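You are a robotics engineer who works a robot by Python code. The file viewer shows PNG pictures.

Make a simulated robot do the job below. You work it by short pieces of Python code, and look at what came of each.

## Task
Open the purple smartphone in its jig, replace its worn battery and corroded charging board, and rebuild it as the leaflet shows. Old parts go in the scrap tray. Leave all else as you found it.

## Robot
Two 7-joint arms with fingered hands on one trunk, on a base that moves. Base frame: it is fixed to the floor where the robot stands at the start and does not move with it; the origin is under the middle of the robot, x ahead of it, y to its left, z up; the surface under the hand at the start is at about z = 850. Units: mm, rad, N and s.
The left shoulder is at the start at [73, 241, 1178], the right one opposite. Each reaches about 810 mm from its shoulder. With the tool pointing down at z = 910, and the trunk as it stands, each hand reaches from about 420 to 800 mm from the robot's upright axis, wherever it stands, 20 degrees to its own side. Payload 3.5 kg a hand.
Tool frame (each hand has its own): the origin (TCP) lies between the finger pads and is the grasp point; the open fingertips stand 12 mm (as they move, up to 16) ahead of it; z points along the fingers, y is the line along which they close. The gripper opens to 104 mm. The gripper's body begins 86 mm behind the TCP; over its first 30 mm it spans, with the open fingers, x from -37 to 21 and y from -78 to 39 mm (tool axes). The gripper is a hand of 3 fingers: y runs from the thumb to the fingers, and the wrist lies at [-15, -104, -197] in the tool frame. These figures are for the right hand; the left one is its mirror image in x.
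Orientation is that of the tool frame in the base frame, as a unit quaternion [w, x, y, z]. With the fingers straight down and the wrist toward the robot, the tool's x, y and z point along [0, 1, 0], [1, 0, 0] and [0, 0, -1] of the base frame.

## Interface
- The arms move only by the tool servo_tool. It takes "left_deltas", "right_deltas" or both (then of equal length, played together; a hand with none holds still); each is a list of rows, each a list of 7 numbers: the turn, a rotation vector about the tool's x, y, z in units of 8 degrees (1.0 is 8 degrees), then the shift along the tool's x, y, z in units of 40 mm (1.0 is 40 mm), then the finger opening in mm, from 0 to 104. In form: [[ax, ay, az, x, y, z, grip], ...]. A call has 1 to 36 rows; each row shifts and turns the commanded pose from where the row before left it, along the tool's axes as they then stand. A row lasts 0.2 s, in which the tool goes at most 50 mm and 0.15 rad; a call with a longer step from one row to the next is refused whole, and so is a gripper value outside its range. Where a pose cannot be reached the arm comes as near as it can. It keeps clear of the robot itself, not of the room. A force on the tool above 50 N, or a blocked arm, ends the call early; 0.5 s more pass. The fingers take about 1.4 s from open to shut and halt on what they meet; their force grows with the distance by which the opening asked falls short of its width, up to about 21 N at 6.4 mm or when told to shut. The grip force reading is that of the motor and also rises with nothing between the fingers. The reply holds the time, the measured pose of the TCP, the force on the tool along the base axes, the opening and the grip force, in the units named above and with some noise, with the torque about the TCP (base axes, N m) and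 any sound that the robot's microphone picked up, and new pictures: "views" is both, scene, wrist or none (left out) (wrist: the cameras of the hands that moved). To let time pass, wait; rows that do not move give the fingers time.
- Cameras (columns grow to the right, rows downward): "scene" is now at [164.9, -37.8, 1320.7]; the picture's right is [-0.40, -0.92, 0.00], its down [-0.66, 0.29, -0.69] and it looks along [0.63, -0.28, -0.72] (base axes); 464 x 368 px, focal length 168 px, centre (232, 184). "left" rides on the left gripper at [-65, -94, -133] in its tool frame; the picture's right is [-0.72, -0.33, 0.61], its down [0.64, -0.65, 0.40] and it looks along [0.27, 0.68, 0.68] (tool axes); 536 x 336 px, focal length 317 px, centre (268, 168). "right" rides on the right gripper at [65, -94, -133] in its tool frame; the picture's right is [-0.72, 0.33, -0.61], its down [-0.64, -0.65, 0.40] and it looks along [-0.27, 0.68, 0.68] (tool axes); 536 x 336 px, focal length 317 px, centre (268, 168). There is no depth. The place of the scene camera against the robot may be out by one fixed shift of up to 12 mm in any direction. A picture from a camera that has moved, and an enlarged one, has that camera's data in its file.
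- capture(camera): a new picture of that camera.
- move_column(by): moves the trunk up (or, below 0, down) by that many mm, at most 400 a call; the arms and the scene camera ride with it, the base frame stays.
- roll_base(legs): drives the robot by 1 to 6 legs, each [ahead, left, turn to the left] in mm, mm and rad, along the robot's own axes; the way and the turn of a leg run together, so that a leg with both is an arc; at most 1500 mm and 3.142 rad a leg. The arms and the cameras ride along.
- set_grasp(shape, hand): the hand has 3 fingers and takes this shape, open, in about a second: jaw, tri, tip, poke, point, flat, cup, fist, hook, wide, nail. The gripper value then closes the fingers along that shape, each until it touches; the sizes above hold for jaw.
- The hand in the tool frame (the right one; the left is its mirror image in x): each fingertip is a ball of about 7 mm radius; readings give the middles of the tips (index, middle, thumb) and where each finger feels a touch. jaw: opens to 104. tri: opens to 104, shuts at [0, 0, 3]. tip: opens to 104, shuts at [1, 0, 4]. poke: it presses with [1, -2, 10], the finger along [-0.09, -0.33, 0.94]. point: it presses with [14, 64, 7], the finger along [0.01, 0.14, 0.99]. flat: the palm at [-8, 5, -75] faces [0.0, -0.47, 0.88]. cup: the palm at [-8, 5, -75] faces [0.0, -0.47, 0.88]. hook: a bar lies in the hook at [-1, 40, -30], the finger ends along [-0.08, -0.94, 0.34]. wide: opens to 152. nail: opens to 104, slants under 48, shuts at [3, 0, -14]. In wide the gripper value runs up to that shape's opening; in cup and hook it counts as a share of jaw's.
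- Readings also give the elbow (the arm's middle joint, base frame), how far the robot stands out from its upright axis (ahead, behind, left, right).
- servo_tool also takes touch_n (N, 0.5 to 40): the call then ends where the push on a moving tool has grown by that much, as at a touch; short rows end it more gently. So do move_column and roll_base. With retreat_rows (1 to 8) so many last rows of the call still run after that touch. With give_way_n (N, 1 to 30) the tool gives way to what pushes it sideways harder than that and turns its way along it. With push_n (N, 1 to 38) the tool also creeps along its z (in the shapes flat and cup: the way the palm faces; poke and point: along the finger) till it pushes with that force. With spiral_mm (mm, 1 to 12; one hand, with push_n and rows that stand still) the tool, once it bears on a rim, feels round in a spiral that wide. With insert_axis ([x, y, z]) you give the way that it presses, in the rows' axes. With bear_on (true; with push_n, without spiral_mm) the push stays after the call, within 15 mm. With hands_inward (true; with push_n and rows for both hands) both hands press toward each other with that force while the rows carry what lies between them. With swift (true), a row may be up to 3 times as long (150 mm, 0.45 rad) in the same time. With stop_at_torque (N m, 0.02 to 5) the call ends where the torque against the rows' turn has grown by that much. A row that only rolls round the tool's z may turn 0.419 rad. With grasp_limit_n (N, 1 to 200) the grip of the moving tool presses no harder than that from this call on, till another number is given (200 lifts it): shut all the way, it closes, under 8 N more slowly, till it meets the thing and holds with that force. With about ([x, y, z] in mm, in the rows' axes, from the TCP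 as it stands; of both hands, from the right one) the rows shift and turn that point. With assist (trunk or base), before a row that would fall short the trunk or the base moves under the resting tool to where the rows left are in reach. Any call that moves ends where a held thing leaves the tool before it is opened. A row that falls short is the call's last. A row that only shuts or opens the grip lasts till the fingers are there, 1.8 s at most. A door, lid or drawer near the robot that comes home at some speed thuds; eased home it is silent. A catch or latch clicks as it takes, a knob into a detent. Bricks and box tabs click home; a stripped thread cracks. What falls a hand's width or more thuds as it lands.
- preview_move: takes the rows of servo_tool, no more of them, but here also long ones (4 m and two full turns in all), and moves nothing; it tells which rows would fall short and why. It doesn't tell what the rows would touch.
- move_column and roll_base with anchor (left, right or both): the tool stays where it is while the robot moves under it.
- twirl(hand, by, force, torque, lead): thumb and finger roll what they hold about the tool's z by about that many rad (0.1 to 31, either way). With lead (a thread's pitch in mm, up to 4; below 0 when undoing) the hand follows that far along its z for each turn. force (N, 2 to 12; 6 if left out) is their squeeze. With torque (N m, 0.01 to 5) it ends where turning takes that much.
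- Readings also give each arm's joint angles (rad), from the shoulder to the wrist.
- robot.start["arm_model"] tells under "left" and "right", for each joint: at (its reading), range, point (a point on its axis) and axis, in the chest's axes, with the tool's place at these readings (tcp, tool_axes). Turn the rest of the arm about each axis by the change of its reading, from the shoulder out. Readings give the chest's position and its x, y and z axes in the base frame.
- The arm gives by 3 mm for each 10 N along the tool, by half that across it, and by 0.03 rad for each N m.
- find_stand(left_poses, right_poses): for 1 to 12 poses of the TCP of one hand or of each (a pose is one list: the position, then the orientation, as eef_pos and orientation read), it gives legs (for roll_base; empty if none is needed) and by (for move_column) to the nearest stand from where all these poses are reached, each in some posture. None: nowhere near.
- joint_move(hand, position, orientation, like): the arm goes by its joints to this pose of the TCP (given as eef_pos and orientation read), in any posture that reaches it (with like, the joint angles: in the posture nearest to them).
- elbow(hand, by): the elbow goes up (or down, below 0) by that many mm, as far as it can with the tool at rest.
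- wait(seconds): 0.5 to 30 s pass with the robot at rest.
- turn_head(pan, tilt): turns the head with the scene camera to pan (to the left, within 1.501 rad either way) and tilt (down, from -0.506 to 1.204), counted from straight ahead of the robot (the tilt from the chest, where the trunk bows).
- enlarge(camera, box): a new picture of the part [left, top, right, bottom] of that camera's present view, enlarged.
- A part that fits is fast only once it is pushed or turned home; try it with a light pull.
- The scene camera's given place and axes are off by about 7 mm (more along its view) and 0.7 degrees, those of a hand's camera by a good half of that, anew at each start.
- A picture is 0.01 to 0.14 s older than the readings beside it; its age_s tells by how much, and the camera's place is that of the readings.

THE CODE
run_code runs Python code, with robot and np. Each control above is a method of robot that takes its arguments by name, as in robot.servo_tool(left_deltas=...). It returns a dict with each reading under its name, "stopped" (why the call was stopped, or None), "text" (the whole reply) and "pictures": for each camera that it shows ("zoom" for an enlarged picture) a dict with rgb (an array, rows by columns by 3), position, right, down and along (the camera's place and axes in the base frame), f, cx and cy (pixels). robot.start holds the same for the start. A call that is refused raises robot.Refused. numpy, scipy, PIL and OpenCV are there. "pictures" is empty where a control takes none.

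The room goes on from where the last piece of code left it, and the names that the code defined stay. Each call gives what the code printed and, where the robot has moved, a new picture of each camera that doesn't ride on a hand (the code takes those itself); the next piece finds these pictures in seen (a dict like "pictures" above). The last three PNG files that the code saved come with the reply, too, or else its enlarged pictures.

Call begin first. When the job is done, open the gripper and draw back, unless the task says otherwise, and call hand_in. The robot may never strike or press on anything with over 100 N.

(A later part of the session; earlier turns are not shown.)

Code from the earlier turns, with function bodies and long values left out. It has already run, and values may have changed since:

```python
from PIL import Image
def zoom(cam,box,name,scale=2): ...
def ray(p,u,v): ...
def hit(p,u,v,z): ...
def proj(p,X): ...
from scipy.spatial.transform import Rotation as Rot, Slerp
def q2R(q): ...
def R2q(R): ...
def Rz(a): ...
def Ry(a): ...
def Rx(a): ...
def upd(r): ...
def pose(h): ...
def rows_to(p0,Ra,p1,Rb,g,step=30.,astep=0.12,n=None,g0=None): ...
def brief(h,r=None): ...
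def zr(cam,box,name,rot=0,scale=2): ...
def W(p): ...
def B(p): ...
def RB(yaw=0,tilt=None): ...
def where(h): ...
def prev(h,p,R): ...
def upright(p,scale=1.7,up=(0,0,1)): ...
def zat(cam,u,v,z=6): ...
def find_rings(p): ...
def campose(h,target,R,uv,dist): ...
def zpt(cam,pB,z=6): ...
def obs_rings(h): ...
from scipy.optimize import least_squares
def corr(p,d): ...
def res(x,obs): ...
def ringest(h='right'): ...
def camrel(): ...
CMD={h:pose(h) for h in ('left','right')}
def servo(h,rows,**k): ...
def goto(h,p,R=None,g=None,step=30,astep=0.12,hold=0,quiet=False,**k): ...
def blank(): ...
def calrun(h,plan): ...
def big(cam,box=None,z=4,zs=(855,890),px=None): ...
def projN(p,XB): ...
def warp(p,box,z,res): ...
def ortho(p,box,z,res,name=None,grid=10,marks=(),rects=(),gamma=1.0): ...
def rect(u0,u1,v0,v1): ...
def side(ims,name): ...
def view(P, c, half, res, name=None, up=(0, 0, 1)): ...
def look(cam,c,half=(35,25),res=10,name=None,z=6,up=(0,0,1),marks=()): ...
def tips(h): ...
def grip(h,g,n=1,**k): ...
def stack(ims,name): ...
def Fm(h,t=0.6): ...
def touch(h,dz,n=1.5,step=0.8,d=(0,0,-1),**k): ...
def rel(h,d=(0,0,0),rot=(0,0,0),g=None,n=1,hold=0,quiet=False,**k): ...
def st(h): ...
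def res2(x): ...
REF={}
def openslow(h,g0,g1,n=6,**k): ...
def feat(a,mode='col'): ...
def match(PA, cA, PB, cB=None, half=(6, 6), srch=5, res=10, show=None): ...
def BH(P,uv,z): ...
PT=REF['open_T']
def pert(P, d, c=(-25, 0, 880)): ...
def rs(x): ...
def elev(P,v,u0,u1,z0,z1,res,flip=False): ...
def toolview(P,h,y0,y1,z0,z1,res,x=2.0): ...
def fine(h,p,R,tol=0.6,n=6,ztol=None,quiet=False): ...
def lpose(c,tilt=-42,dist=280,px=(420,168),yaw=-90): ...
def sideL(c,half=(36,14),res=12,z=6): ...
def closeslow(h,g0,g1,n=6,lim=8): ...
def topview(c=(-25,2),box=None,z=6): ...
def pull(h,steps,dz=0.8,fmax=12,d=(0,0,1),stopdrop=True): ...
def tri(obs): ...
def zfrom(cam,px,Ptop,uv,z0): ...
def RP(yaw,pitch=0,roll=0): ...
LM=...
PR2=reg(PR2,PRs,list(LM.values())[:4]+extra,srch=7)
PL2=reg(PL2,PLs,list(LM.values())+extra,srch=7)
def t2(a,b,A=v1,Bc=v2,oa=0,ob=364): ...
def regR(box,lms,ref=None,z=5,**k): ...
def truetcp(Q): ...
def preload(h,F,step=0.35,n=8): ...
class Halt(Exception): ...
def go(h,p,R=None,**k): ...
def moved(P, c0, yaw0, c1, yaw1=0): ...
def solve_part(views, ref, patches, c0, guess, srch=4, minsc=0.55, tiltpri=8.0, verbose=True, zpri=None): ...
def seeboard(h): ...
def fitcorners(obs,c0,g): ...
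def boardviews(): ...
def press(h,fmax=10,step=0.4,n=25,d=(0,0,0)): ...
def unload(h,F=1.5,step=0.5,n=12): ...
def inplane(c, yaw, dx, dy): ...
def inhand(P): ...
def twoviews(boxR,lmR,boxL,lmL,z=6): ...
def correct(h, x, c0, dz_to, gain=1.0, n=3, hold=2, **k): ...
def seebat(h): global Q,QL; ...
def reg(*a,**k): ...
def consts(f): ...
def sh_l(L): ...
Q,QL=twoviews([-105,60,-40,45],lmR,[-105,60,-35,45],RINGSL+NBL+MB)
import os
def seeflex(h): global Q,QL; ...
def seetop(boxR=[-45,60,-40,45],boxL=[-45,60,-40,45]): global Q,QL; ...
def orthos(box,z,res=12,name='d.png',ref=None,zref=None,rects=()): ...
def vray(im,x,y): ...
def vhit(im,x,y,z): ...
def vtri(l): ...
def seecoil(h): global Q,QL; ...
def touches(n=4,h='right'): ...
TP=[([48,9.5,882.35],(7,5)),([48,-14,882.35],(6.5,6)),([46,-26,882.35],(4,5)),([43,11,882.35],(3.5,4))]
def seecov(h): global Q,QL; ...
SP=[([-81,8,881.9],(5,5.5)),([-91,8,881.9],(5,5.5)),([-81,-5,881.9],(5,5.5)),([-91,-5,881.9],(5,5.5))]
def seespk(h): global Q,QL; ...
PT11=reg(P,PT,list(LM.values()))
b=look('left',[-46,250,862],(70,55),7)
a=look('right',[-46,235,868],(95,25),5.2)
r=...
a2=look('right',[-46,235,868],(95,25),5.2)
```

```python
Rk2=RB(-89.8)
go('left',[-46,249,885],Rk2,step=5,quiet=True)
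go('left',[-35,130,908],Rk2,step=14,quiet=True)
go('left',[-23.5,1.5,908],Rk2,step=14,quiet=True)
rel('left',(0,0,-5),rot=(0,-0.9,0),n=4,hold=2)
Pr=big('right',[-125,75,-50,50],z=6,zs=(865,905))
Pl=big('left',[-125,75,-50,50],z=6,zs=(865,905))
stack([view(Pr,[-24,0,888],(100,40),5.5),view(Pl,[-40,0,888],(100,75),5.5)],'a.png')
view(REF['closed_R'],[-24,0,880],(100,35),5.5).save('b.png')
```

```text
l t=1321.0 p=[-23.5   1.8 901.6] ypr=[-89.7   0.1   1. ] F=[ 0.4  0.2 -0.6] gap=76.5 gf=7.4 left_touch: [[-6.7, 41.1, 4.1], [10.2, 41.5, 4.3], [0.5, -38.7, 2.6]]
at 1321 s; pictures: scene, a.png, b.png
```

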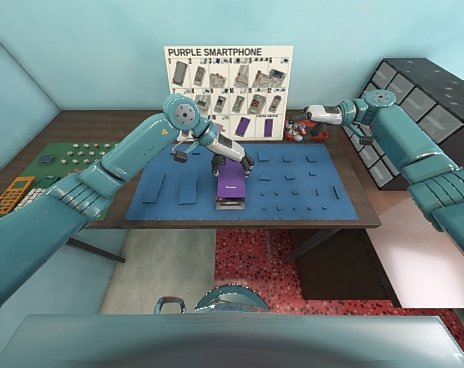

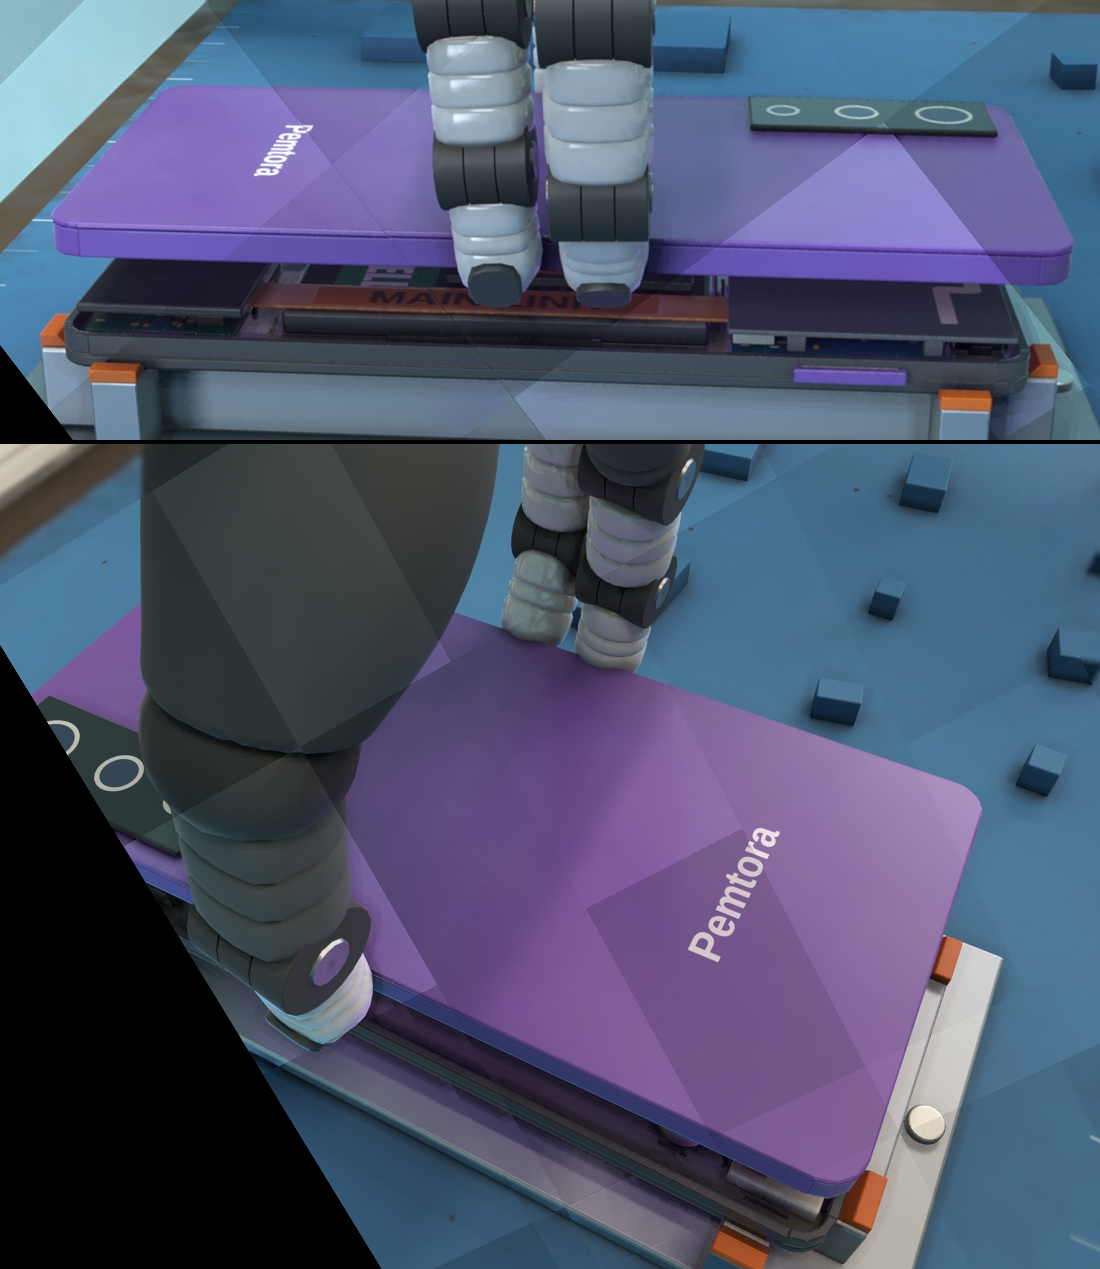

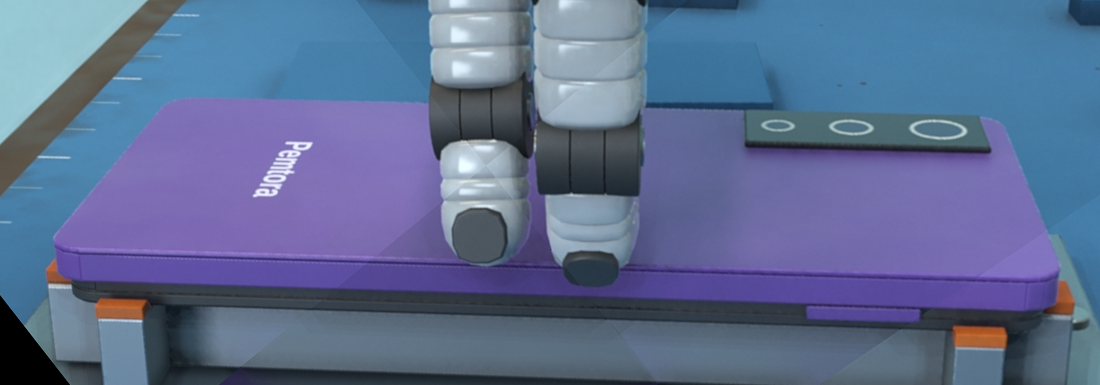

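```python
print(np.round(B(REF['closed_R']['position']),1),np.round(B(Pr['position']),1),np.round(B(PR2['position']),1),np.round(B(PL2['position']),1),np.round(B(PT['position']),1))
ims=[]
for P_ in (PT,PR2,REF['closed_R'],Pr):
    ortho(P_,[-118,68,-48,-25],876,6,'_t.png',grid=5); ims.append(Image.open('_t.png').copy())
side(ims,'a.png')
ims=[]
for P_ in (PT,PL2,Pl):
    ortho(P_,[-120,-75,-45,50],876,8,'_t.png',grid=5); ims.append(Image.open('_t.png').copy())
stack(ims,'b.png'); os.remove('_t.png')
```

```text
[   3.2 -328.5 1009.5] [   1.9 -326.5 1009.8] [   0.6 -279.8  995.7] [ -2.7 281.8 975.4] [ -51.5    1.2 1131.8]
at 1321 s; pictures: a.png, b.png
```

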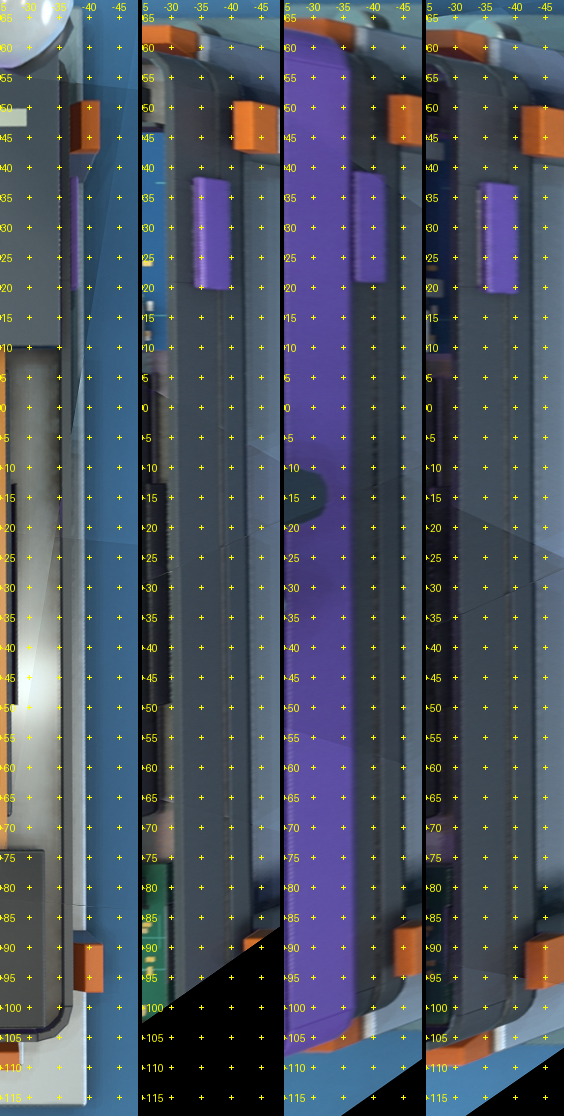

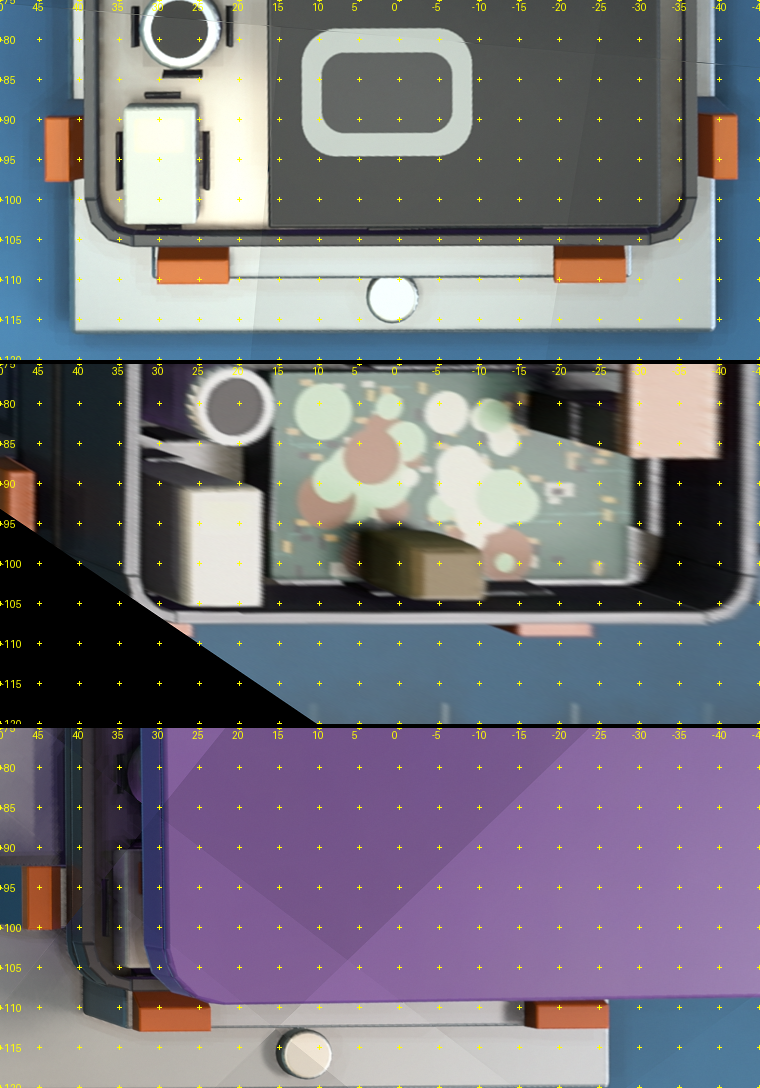

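```python
r=rel('left',(40,0,40),n=8,hold=2)
Pr0=big('right',[-125,75,-50,50],z=6,zs=(865,890))
Pl0=big('left',[-125,20,-50,50],z=6,zs=(865,890))
lmA=[(LM[k][0],LM[k][1],PT11) for k in LM]+[([-52,15,879.65],(10,8),PT11),([-52,-5,879.65],(10,7),PT11),([-19.1,7.5,881.4],(9,9),PT11),([-44,-20.6,880.45],(8,4),PT11),([-20,-20.6,880.45],(7,4),PT11)]+[(c,h,PT11) for c,h in SP+TP]
QR0=reg(Pr0,PT11,lmA); QL0=reg(Pl0,PT11,lmA)
def resid(P_,L):
    out=[]
    for c,h,ref in L:
        try:
            q,sc=match(ref,c,P_,half=h,srch=3)
            if sc>0.6: out.append((np.round(c[:2]).tolist(),np.round(np.array(q)-np.array(c),2)[:2].tolist(),round(float(sc),2)))
        except Exception as e: pass
    return out
for P_ in (QR0,QL0): print(resid(P_,lmA))
stack([view(QR0,[-24,0,880],(100,32),5.5),view(QL0,[-70,0,880],(75,55),7.3)],'a.png')
```

```text
l t=1323.1 p=[ 17.6   1.4 944. ] ypr=[-89.8   0.1   1. ] F=[ 0.1  0.1 -0.3] gap=76.5 gf=8.3 left_touch: [[-5.8, 40.8, 3.5], [11.7, 41.1, 4.1], [-1.1, -38.8, 2.4]]
[([46.0, 28.0], [-0.05, 0.39], 0.65), ([30.0, 28.0], [0.05, -0.01], 0.82), ([-91.0, 30.0], [0.16, 0.18], 0.8), ([-52, 15], [-0.02, 0.02], 0.91), ([-52, -5], [-0.08, 0.02], 0.93), ([-19.0, 8.0], [0.02, 0.21], 0.8), ([-44.0, -21.0], [0.03, -0.27], 0.93), ([-20.0, -21.0], [0.09, 0.04], 0.95), ([-81, 8], [-0.06, -0.05], 0.97), ([-91, 8], [0.0, -0.1], 0.96), ([-81, -5], [-0.07, 0.05], 0.97), ([-91, -5], [0.01, 0.04], 0.98), ([48.0, 10.0], [-0.03, -0.32], 0.96), ([48, -14], [-0.02, 0.04], 0.98), ([46, -26], [-0.01, 0.15], 0.99), ([43, 11], [-0.0, -0.35], 0.95)]
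[([30.0, 28.0], [0.05, 0.1], 0.76), ([16.0, 28.0], [-0.02, -0.11], 0.63), ([-78.0, 27.0], [-0.05, 0.07], 0.93), ([-91.0, 30.0], [0.09, -0.06], 0.79), ([-81, 8], [-0.05, 0.0], 0.98), ([-91, 8], [0.01, 0.01], 1.0), ([-81, -5], [-0.05, -0.03], 0.99), ([-91, -5], [0.01, -0.0], 1.0)]
at 1323 s; pictures: scene, a.png
```

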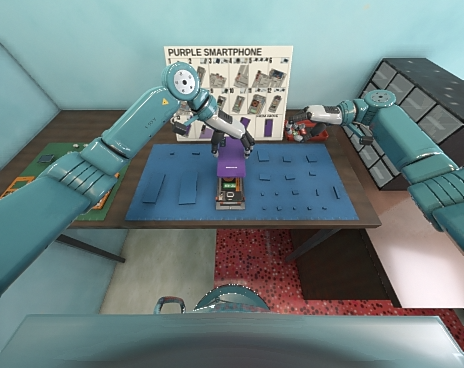

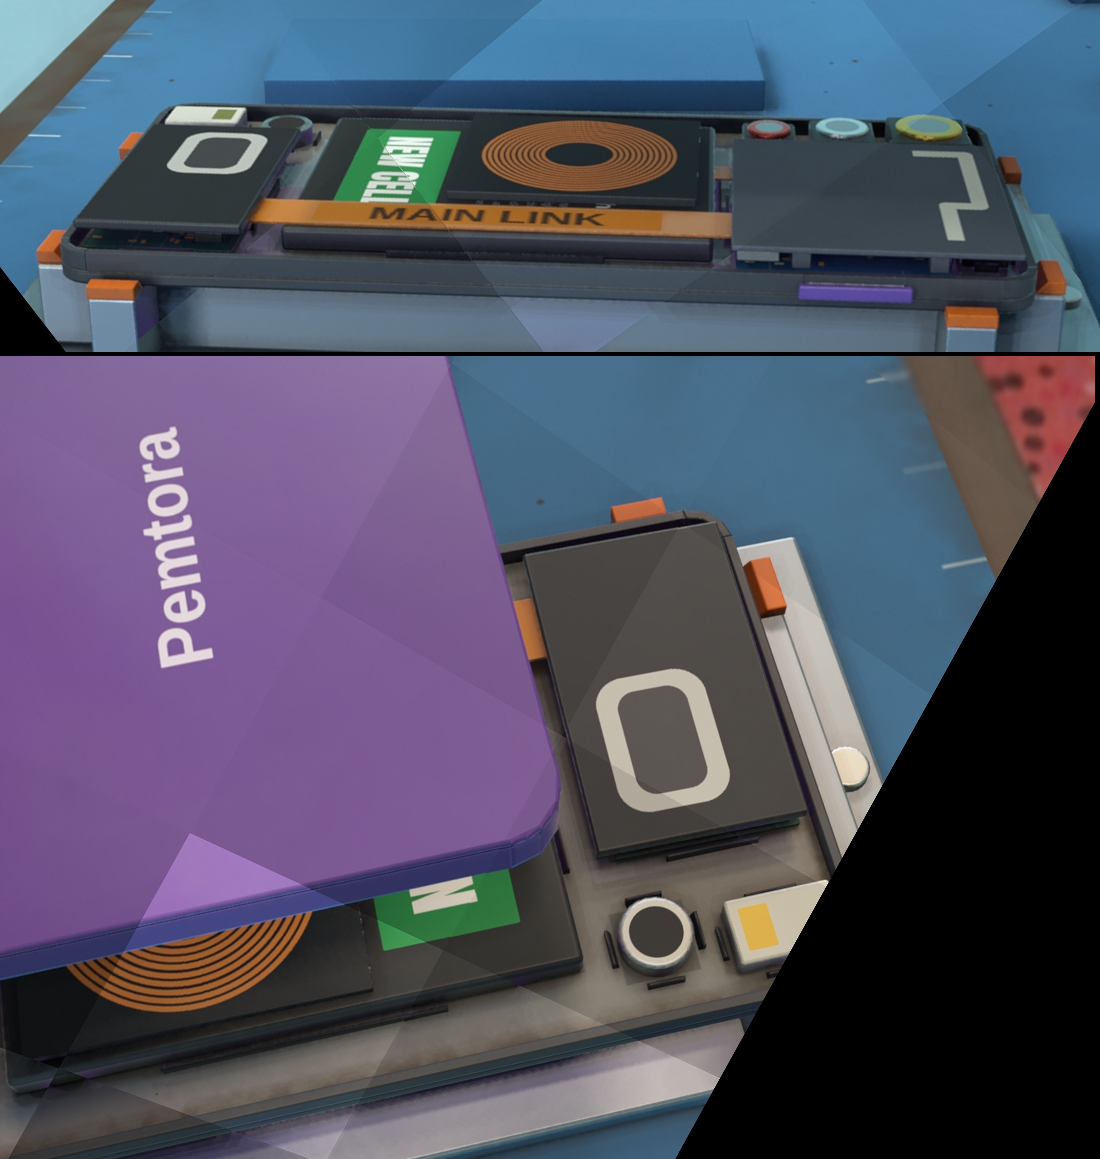

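```python
ims=[]
for P_ in (PT11,QL0,QR0):
    ortho(P_,[-120,-85,-48,10],874.4,11,'_t.png',grid=5); ims.append(Image.open('_t.png').copy())
stack(ims,'a.png')
ims=[]
for P_ in (PT11,QR0):
    ortho(P_,[35,68,-50,-10],874.4,11,'_t.png',grid=5); ims.append(Image.open('_t.png').copy())
side(ims,'b.png'); os.remove('_t.png')
print(np.round(B(PT11['position']),1),np.round(B(QL0['position']),1),np.round(B(QR0['position']),1))
```

```text
[ -53.1    0.6 1132.4] [ -48.4   95.8 1074.6] [   4.3 -327.4 1011.4]
at 1323 s; pictures: a.png, b.png
```

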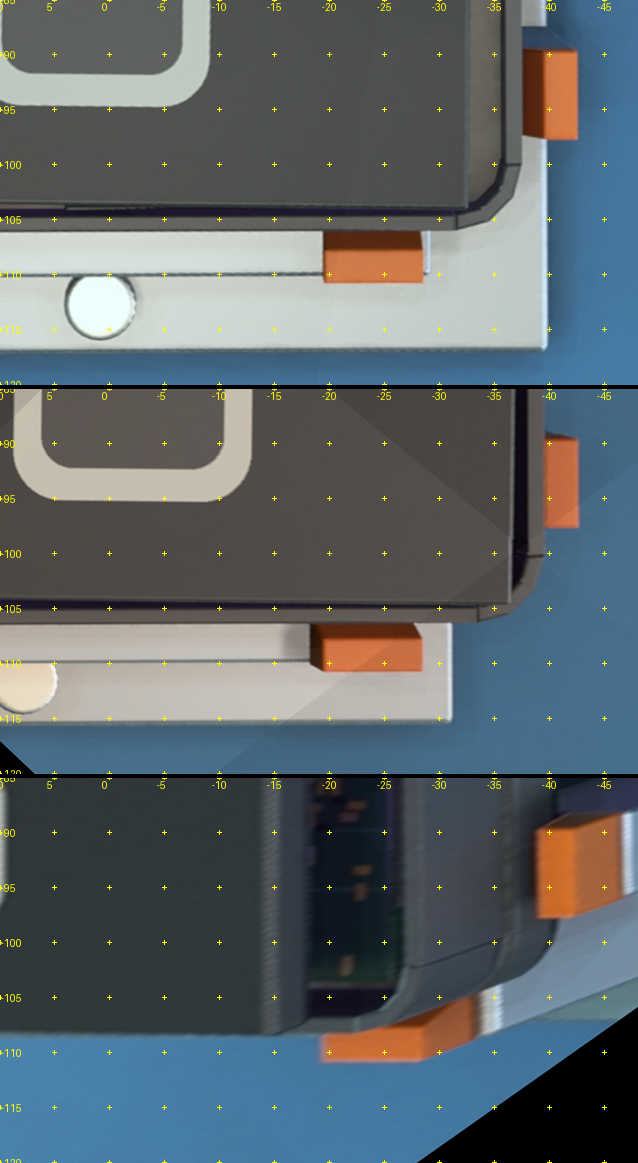

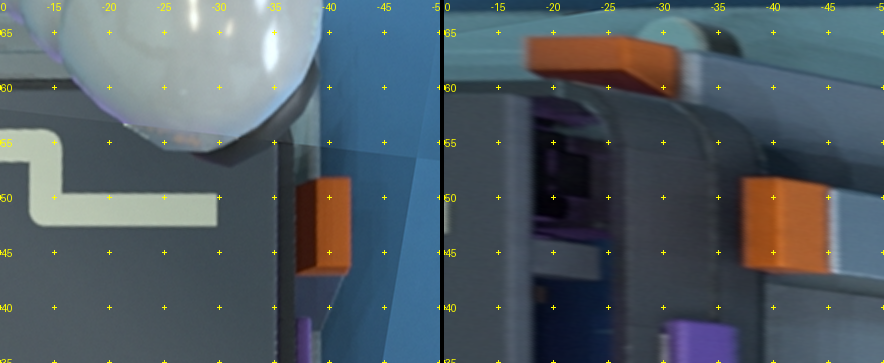

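```python
lmJR=[([-93.5,-41,874.4],(6,7),QR0),([47.4,-40.3,875.1],(6,7),QR0),([-92,-50,874.4],(6,7),QR0),([46,-50,875.1],(6,7),QR0),([-107,-34,874.4],(4,6),QR0),([62,-37,875.1],(4,5),QR0)]
CR=reg(REF['closed_R'],QR0,lmJR)
print(resid(CR,lmJR)); print(np.round(B(CR['position']),1))
ims=[]
for P_,z_ in ((CR,884),(CR,885.3)):
    ortho(P_,[-115,65,-45,50],z_,6,'_t.png'); ims.append(Image.open('_t.png').copy())
side(ims,'a.png'); os.remove('_t.png')
stack([view(CR,[-24,-37,878],(100,20),5.5),view(QR0,[-24,-37,878],(100,20),5.5)],'b.png')
```

```text
[([-94.0, -41.0], [-0.01, 0.0], 0.97), ([47.0, -40.0], [-0.02, 0.03], 0.97), ([-92, -50], [-0.03, -0.01], 0.98), ([46, -50], [-0.05, -0.04], 0.98), ([-107, -34], [0.08, 0.0], 0.87), ([62, -37], [0.09, 0.03], 0.86)]
[   2.8 -328.7 1010.6]
at 1323 s; pictures: a.png, b.png
```

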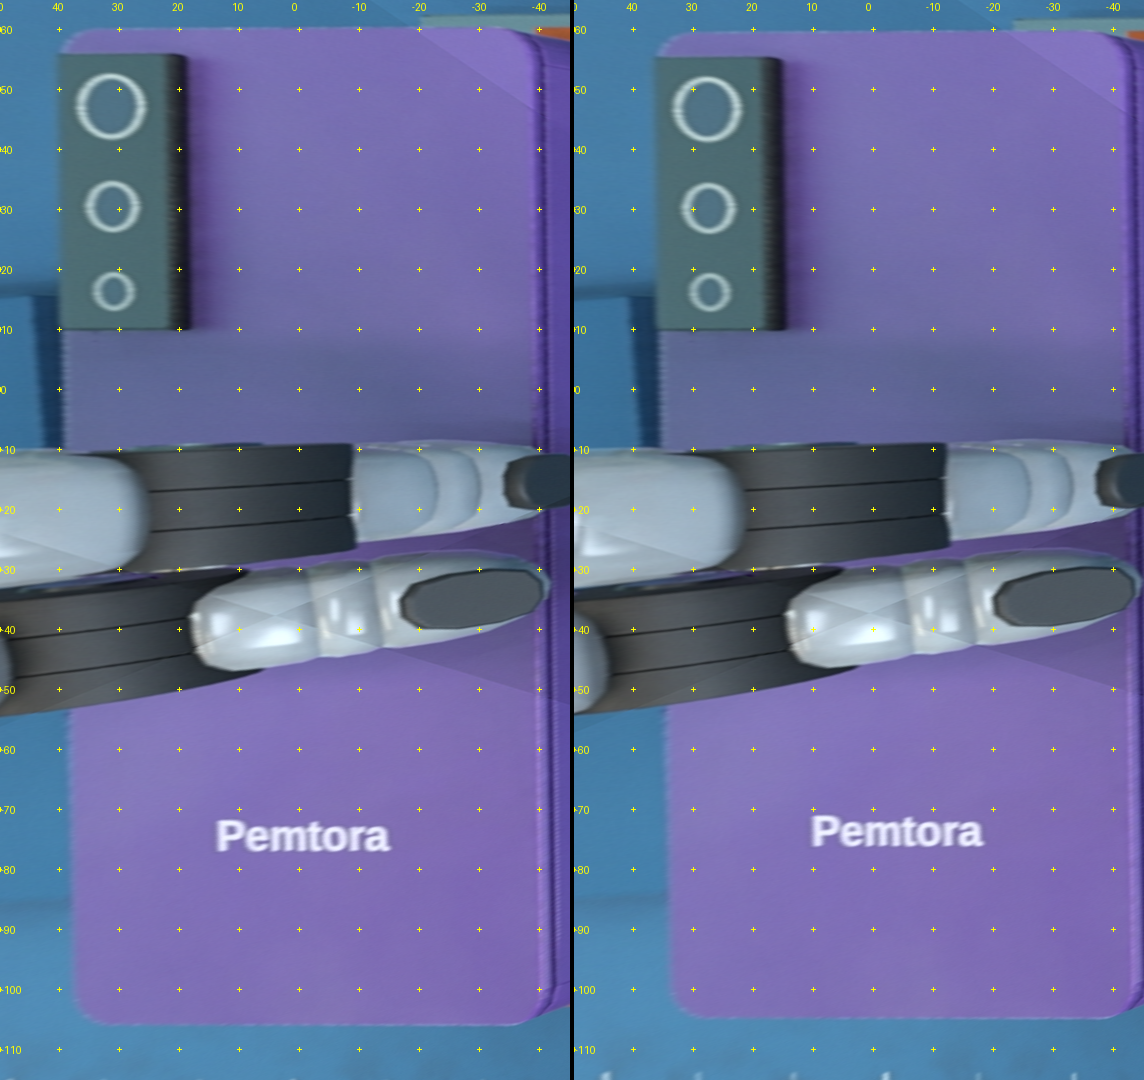

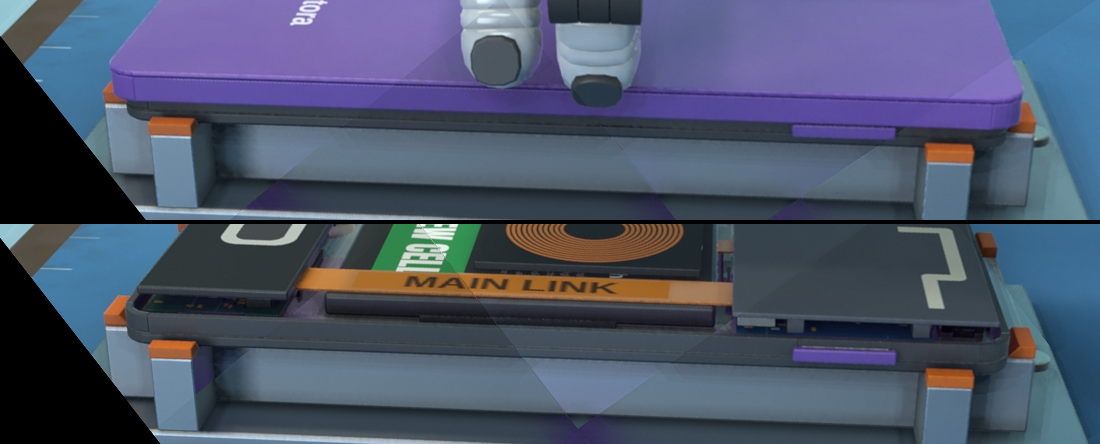

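```python
r=rel('left',(-40,0,-30),n=7,quiet=True)
r=rel('left',(0,0,-14),n=7,hold=2)
Pl=big('left',[-125,75,-50,50],z=6,zs=(855,905))
ims=[]
for P_ in (PT11,Pl):
    ortho(P_,[-122,-85,-35,52],874.4,12,'_t.png',grid=5); ims.append(Image.open('_t.png').copy())
stack(ims,'a.png'); os.remove('_t.png')
print(np.round(B(Pl['position']),1))
```

```text
l t=1326.9 p=[-22.6   0.8 898.6] ypr=[-89.7   0.1   1. ] F=[-0.  -0.2 -0.2] gap=76.5 gf=8.1 left_touch: [[-5.7, 41.1, 4.5], [11.3, 40.4, 3.4], [-0.2, -39.1, 3.1]]
[ -90.3   97.  1030.2]
at 1327 s; pictures: scene, a.png
```

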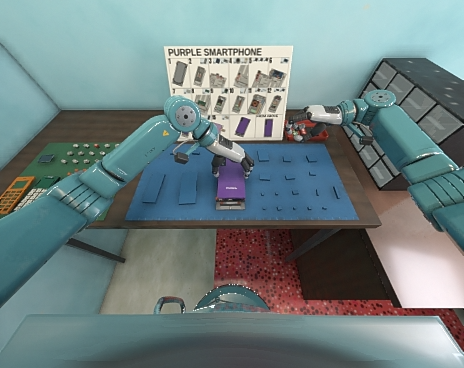

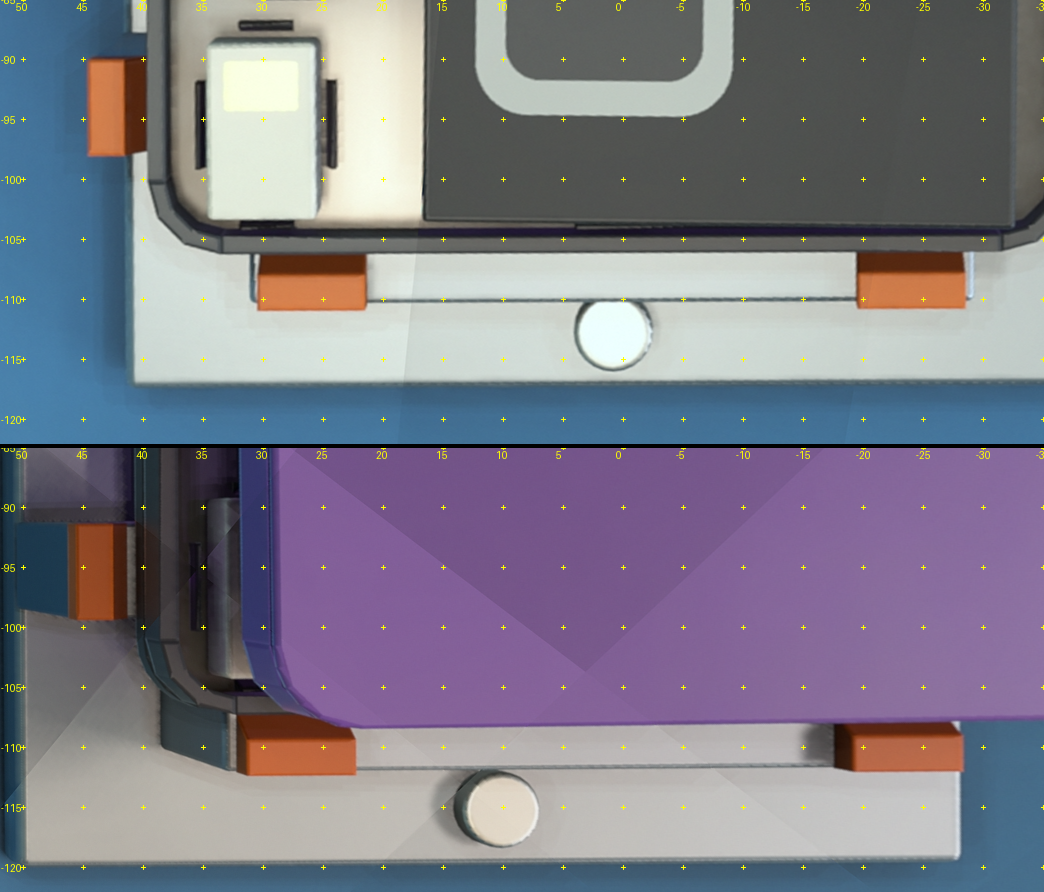

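```python
def rayB(P_,pt):
    o=B(P_['position']); d=np.array(pt,float)-o; return o,d/np.linalg.norm(d)
def tri2(l):
    A_=np.zeros((3,3)); b_=np.zeros(3)
    for P_,pt in l:
        o,d=rayB(P_,pt); M=np.eye(3)-np.outer(d,d); A_+=M; b_+=M@o
    return np.linalg.solve(A_,b_)
Z=874.4
scr=tri2([(PT11,[-112.83,0.92,Z]),(QL0,[-111.5,7.7,Z])]); bnr=tri2([(PT11,[-116.8,-39.8,Z]),(QL0,[-115.2,-31.1,Z])])
o,d=rayB(PT11,[-117,40.83,Z]); bnl=o+d*(bnr[2]-o[2])/d[2]
print(scr,bnr,bnl)
prs=[([-89.83,44.67,Z],[-91.25,45.58,Z]),([-98.0,44.67,Z],[-99.33,45.58,Z]),([-110.83,30.5,Z],[-112.25,31.42,Z]),([-110.83,21.42,Z],[-112.25,22.33,Z]),([-110.67,-19.42,Z],[-111.92,-19.17,Z]),([-110.67,-28.5,Z],[-111.92,-28.25,Z]),(scr,[-115.17,10.08,Z]),(bnl,[-119.58,49.83,Z]),(bnr,[-119.25,-28.0,Z])]
def pnp(P_,prs,sig=0.12,rp=0.005,tp=2.5):
    def mk(x):
        Rm=Rot.from_rotvec(x[3:]).as_matrix(); q=dict(P_)
        q['position']=np.array(P_['position'])+x[:3]
        for k in ('right','down','along'): q[k]=Rm@np.array(P_[k])
        return q
    def px(q,p):
        d=W(np.array(p,float))-np.array(q['position'])
        A_=np.linalg.inv(np.array([q['right'],q['down'],q['along']]).T)@d
        return A_[:2]/A_[2]
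    obs=[px(P_,b_) for a_,b_ in prs]
    def f(x):
        q=mk(x)
        return np.concatenate([np.concatenate([(px(q,a_)-o_)*190/sig for (a_,b_),o_ in zip(prs,obs)]),x[:3]/tp,x[3:]/rp])
    s=least_squares(f,np.zeros(6))
    print('pnp',np.round(s.x[:3],2),np.round(np.degrees(s.x[3:]),2),'res',np.round(s.fun[:-6]*sig,2))
    return mk(s.x)
QL1=pnp(Pl,prs)
BKP=[([-75,8.5,883.3],(4,8)),([-75,-6.5,883.3],(4,8)),([47,29.2,884.75],(7,7)),([30.3,29,884.75],(6,6)),([16.2,28.9,884.75],(5,5))]
def asQ(P_,Q_):
    q=dict(P_)
    for k in ('position','right','down','along'): q[k]=Q_[k]
    return q
Pr=big('right',[-125,75,-50,50],z=6,zs=(865,905))
Q=reg(Pr,QR0,lmJR); print(resid(Q,lmJR))
x=solve_part([Q,QL1],CR,BKP,[-23.1,1.37,883.35],(0,0,12,0,0,0),srch=6,tiltpri=10)
z=883.35+x[2]
ims=[]
for P_,z_ in ((Q,z),(QL1,z),(CR,883.35)):
    ortho(P_,[-115,65,-45,50],z_,4.5,'_t.png'); ims.append(Image.open('_t.png').copy())
side(ims,'a.png'); os.remove('_t.png')
```

```text
[-116.37    0.94  859.04] [-121.29  -42.65  856.18] [-121.51   43.67  856.18]
pnp [ 0.66 -2.58  0.02] [ 0.39 -0.16 -0.18] res [-0.    0.08  0.11 -0.03 -0.13 -0.08 -0.19 -0.09  0.13  0.06  0.05  0.01  0.04 -0.11  0.05  0.13 -0.03  0.04]
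[([-94.0, -41.0], [-0.02, -0.02], 0.91), ([47.0, -40.0], [0.0, -0.02], 0.98), ([-92, -50], [-0.02, -0.01], 0.99), ([46, -50], [-0.01, -0.03], 0.99), ([-107, -34], [0.02, 0.1], 0.99), ([62, -37], [0.04, 0.01], 0.91)]
PART du=2.75 dv=-3.29 dz=13.10 roll=0.2 pitch=0.1 yaw=0.02 views [0, 0, 0, 0, 0, 1, 1, 1] sc [0.97 0.96 0.98 0.97 0.99 0.91 0.91 0.9 ] res [0.06 0.22 0.4  0.14 0.09 0.06 0.14 0.23]
at 1327 s; pictures: a.png
```

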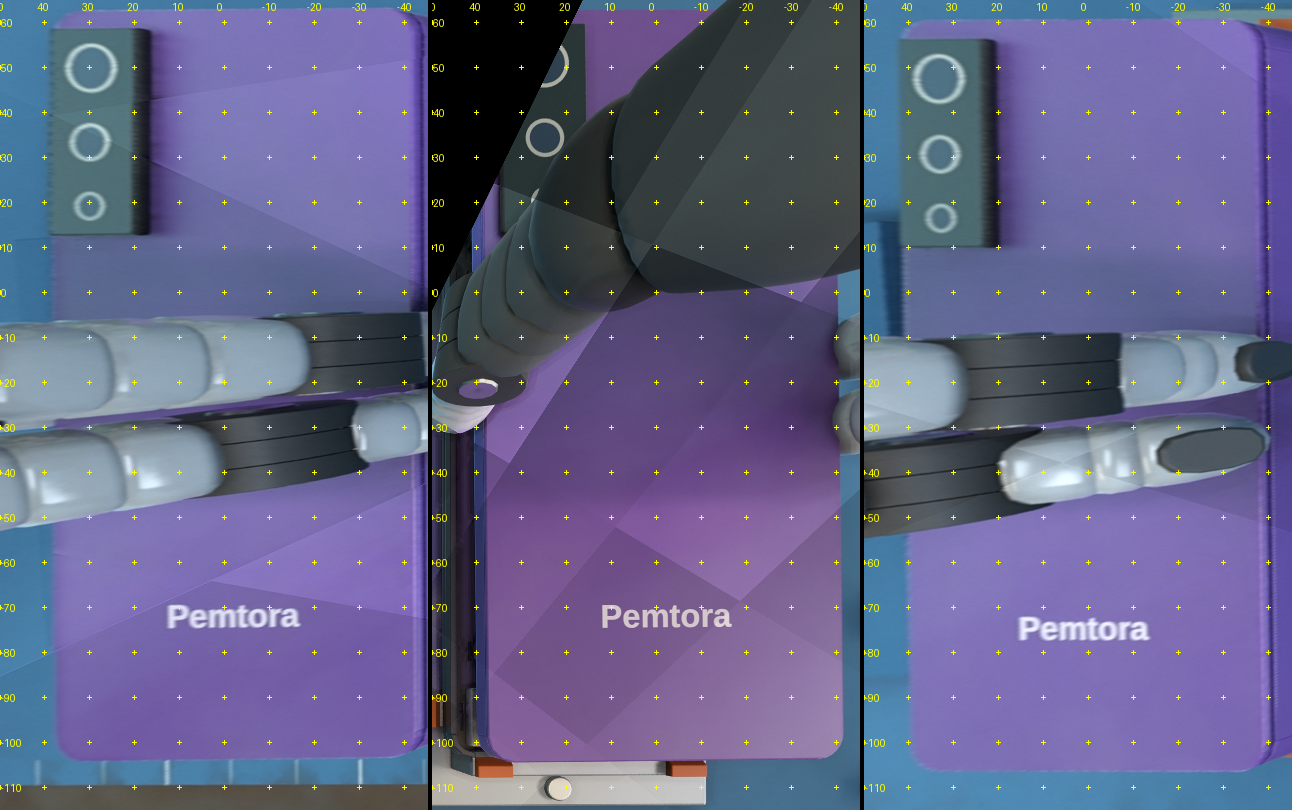

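```python
lmJL=[([-94,44,874.4],(6,3.5),QL1),([-110,26,874.4],(2.5,7),QL1),([-110,-24,874.4],(2.2,7),QL1),(list(scr),(4.5,4.5),QL1),(list(bnl),(4,4),QL1),(list(bnr),(4,4),QL1)]
def seeback(h,show=True):
    global Q,QL
    Pr=big('right',[-125,75,-50,50],z=6,zs=(865,900)); Pl=big('left',[-128,65,-50,50],z=6,zs=(855,900))
    Q=reg(Pr,QR0,lmJR); QL=reg(Pl,QL1,lmJL)
    print('L',[(e[1],e[2]) for e in resid(QL,lmJL)])
    x=solve_part([Q,QL],CR,BKP,[-23.1,1.37,883.35],(0,0,h,0,0,0),srch=5,tiltpri=10)
    if show:
        stack([view(Q,[-24,-37,880],(100,17),5.5),view(CR,[-24,-37,880],(100,17),5.5),view(QL,[-90,25,880],(55,30),10)],'a.png')
    return x
r=rel('left',(-2.7,3.2,-7.5),rot=(-0.1,-0.1,0),n=8,hold=2)
x=seeback(5.5)
```

```text
l t=1329.0 p=[-26.4   4.1 891.9] ypr=[-89.7   0.1   1. ] F=[ 0.2  0.2 -0.3] gap=76.5 gf=7.6 left_touch: [[-6.5, 42.0, 4.1], [10.9, 41.3, 4.1], [0.1, -39.6, 3.4]]
L [([-0.08, 0.05], 0.84), ([0.01, 0.06], 0.64), ([0.01, 0.08], 0.7), ([0.02, -0.01], 0.97), ([0.02, -0.05], 0.81), ([0.01, -0.1], 1.0)]
PART du=-0.30 dv=0.33 dz=6.04 roll=0.1 pitch=0.1 yaw=0.04 views [0, 0, 0, 0, 0, 1, 1, 1] sc [0.98 0.98 0.95 0.98 0.99 0.91 0.92 0.9 ] res [0.07 0.2  0.26 0.11 0.06 0.06 0.12 0.29]
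at 1329 s; pictures: scene, a.png
```

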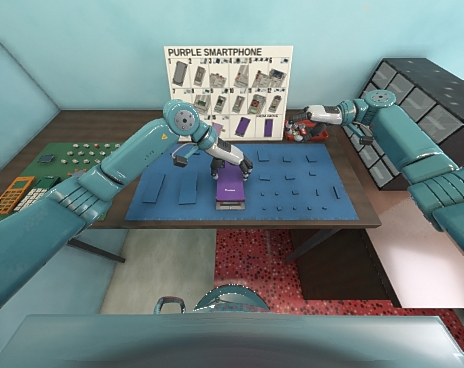

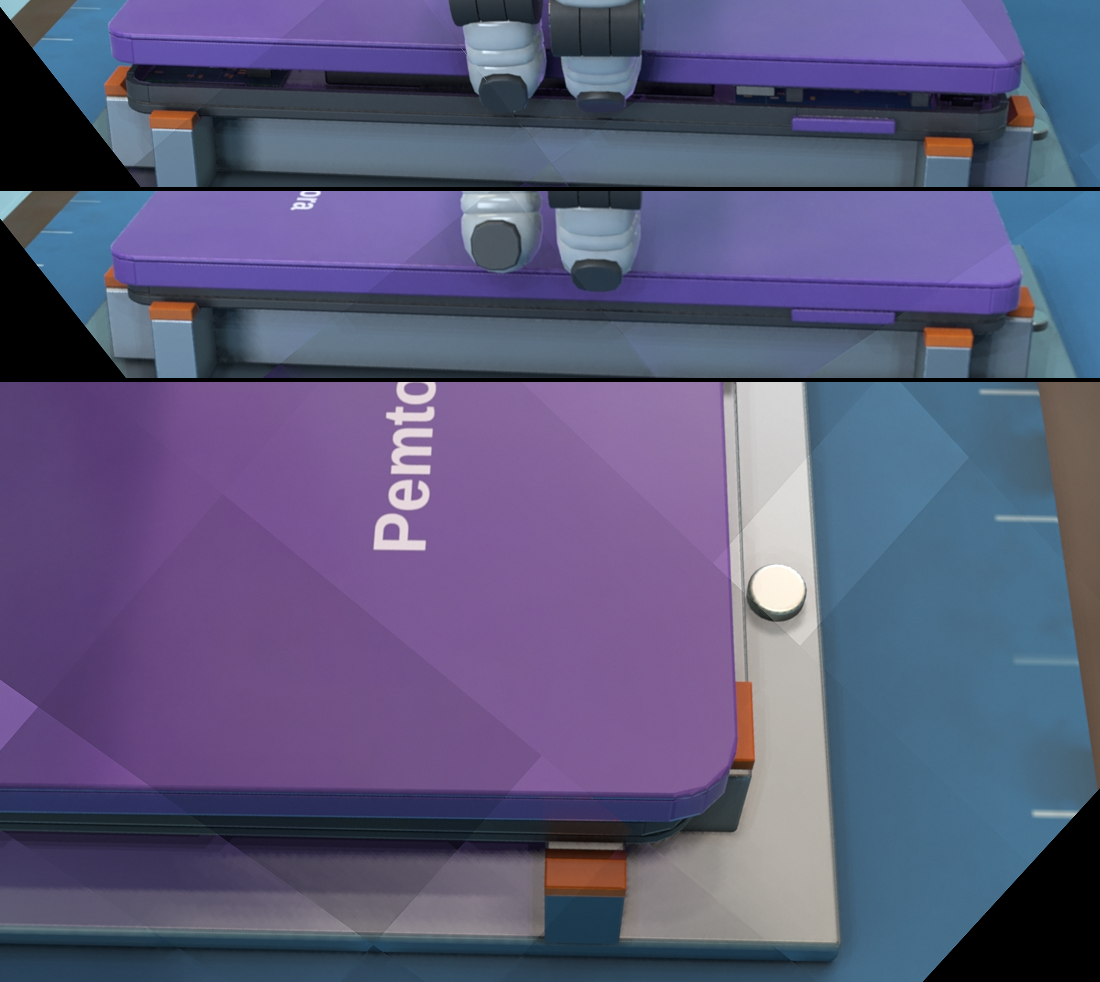

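```python
r=rel('left',(0.25,-0.25,-3.4),n=6,hold=2,touch_n=2)
print(r['stopped'])
x=seeback(2.6)
```

```text
l t=1330.8 p=[-26.3   3.6 888.3] ypr=[-89.7   0.1   1. ] F=[ 0.6  0.1 -0.2] gap=78.4 gf=8.3 left_touch: [[-5.5, 39.9, 4.4], [11.3, 40.1, 5.0], [1.5, -39.0, 4.6]]
None
L [([-0.04, 0.1], 0.83), ([-0.07, 0.03], 0.8), ([0.02, 0.03], 0.82), ([0.03, -0.03], 0.98), ([0.03, -0.06], 0.81), ([0.01, -0.14], 0.99)]
PART du=0.20 dv=0.61 dz=1.98 roll=0.2 pitch=0.2 yaw=-0.46 views [0, 0, 0, 1, 1, 1] sc [0.93 0.97 0.99 0.92 0.92 0.9 ] res [0.22 0.04 0.08 0.16 0.24 0.16]
at 1331 s; pictures: scene, a.png
```

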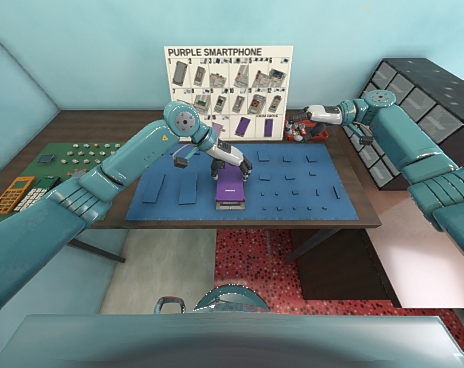

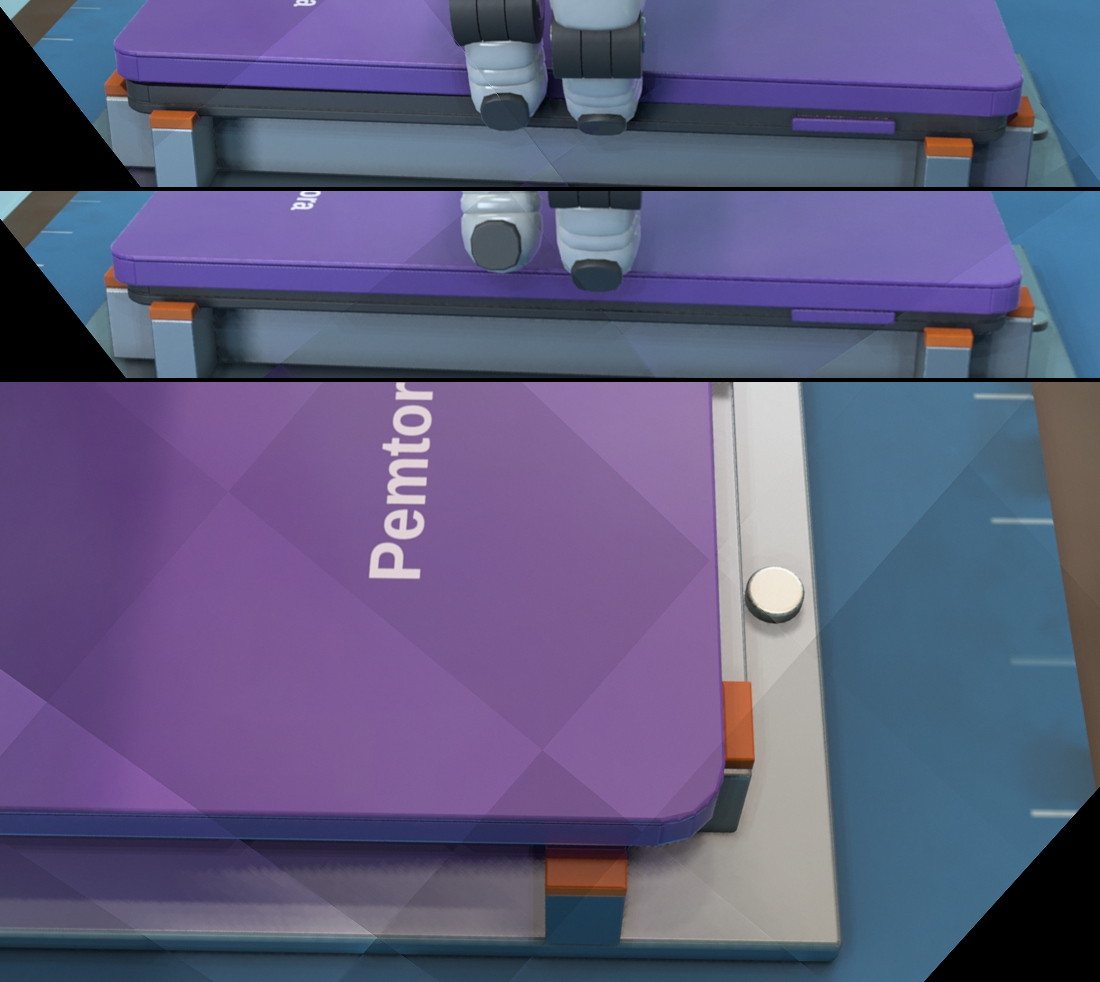

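```python
r=rel('left',(-0.15,-0.5,0),rot=(0,-0.1,0.42),n=3,hold=2)
x=seeback(2,show=False)
r=touch('left',2.6,n=1.5,step=0.35)
print(r['stopped'])
x=seeback(0.8)
```

```text
l t=1332.2 p=[-26.3   3.1 888.5] ypr=[-89.4   0.1   1. ] F=[ 0.3 -0.5 -0.1] gap=76.5 gf=7.6 left_touch: [[-5.9, 41.4, 3.9], [10.4, 41.2, 4.7], [0.7, -38.9, 3.0]]
L [([-0.08, 0.05], 0.86), ([0.0, 0.05], 0.64), ([-0.03, 0.02], 0.78), ([0.03, -0.03], 0.97), ([0.03, -0.03], 0.8), ([0.04, -0.09], 1.0)]
PART du=-0.13 dv=-0.08 dz=2.46 roll=0.3 pitch=0.3 yaw=0.20 views [0, 0, 0, 0, 0, 1, 1, 1] sc [0.94 0.93 0.93 0.96 0.98 0.91 0.92 0.9 ] res [0.07 0.23 0.31 0.11 0.07 0.06 0.12 0.15]
l t=1334.1 p=[-25.9   3.7 887. ] ypr=[-89.3  -0.2   1. ] F=[ 0.4 -0.5  0.2] gap=75.6 gf=7.6 left_touch: [[-5.9, 41.4, 4.0], [10.6, 39.9, 5.2], [0.3, -39.7, 3.0]] TOUCHED
stopped in row 7 (left hand): the force on the tool changed by as much as was asked; the commanded pose now lies on the row's line, as far along as the tool got
L [([-0.07, 0.06], 0.86), ([0.01, 0.06], 0.64), ([0.01, 0.05], 0.82), ([0.02, -0.02], 0.98), ([0.02, -0.04], 0.8), ([0.0, -0.11], 1.0)]
PART du=-0.10 dv=0.03 dz=1.58 roll=0.2 pitch=-0.2 yaw=0.33 views [0, 0, 0, 0, 1, 1, 1] sc [0.95 0.96 0.96 0.99 0.91 0.91 0.87] res [0.11 0.24 0.07 0.05 0.06 0.19 0.15]
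at 1334 s; pictures: scene, a.png
```

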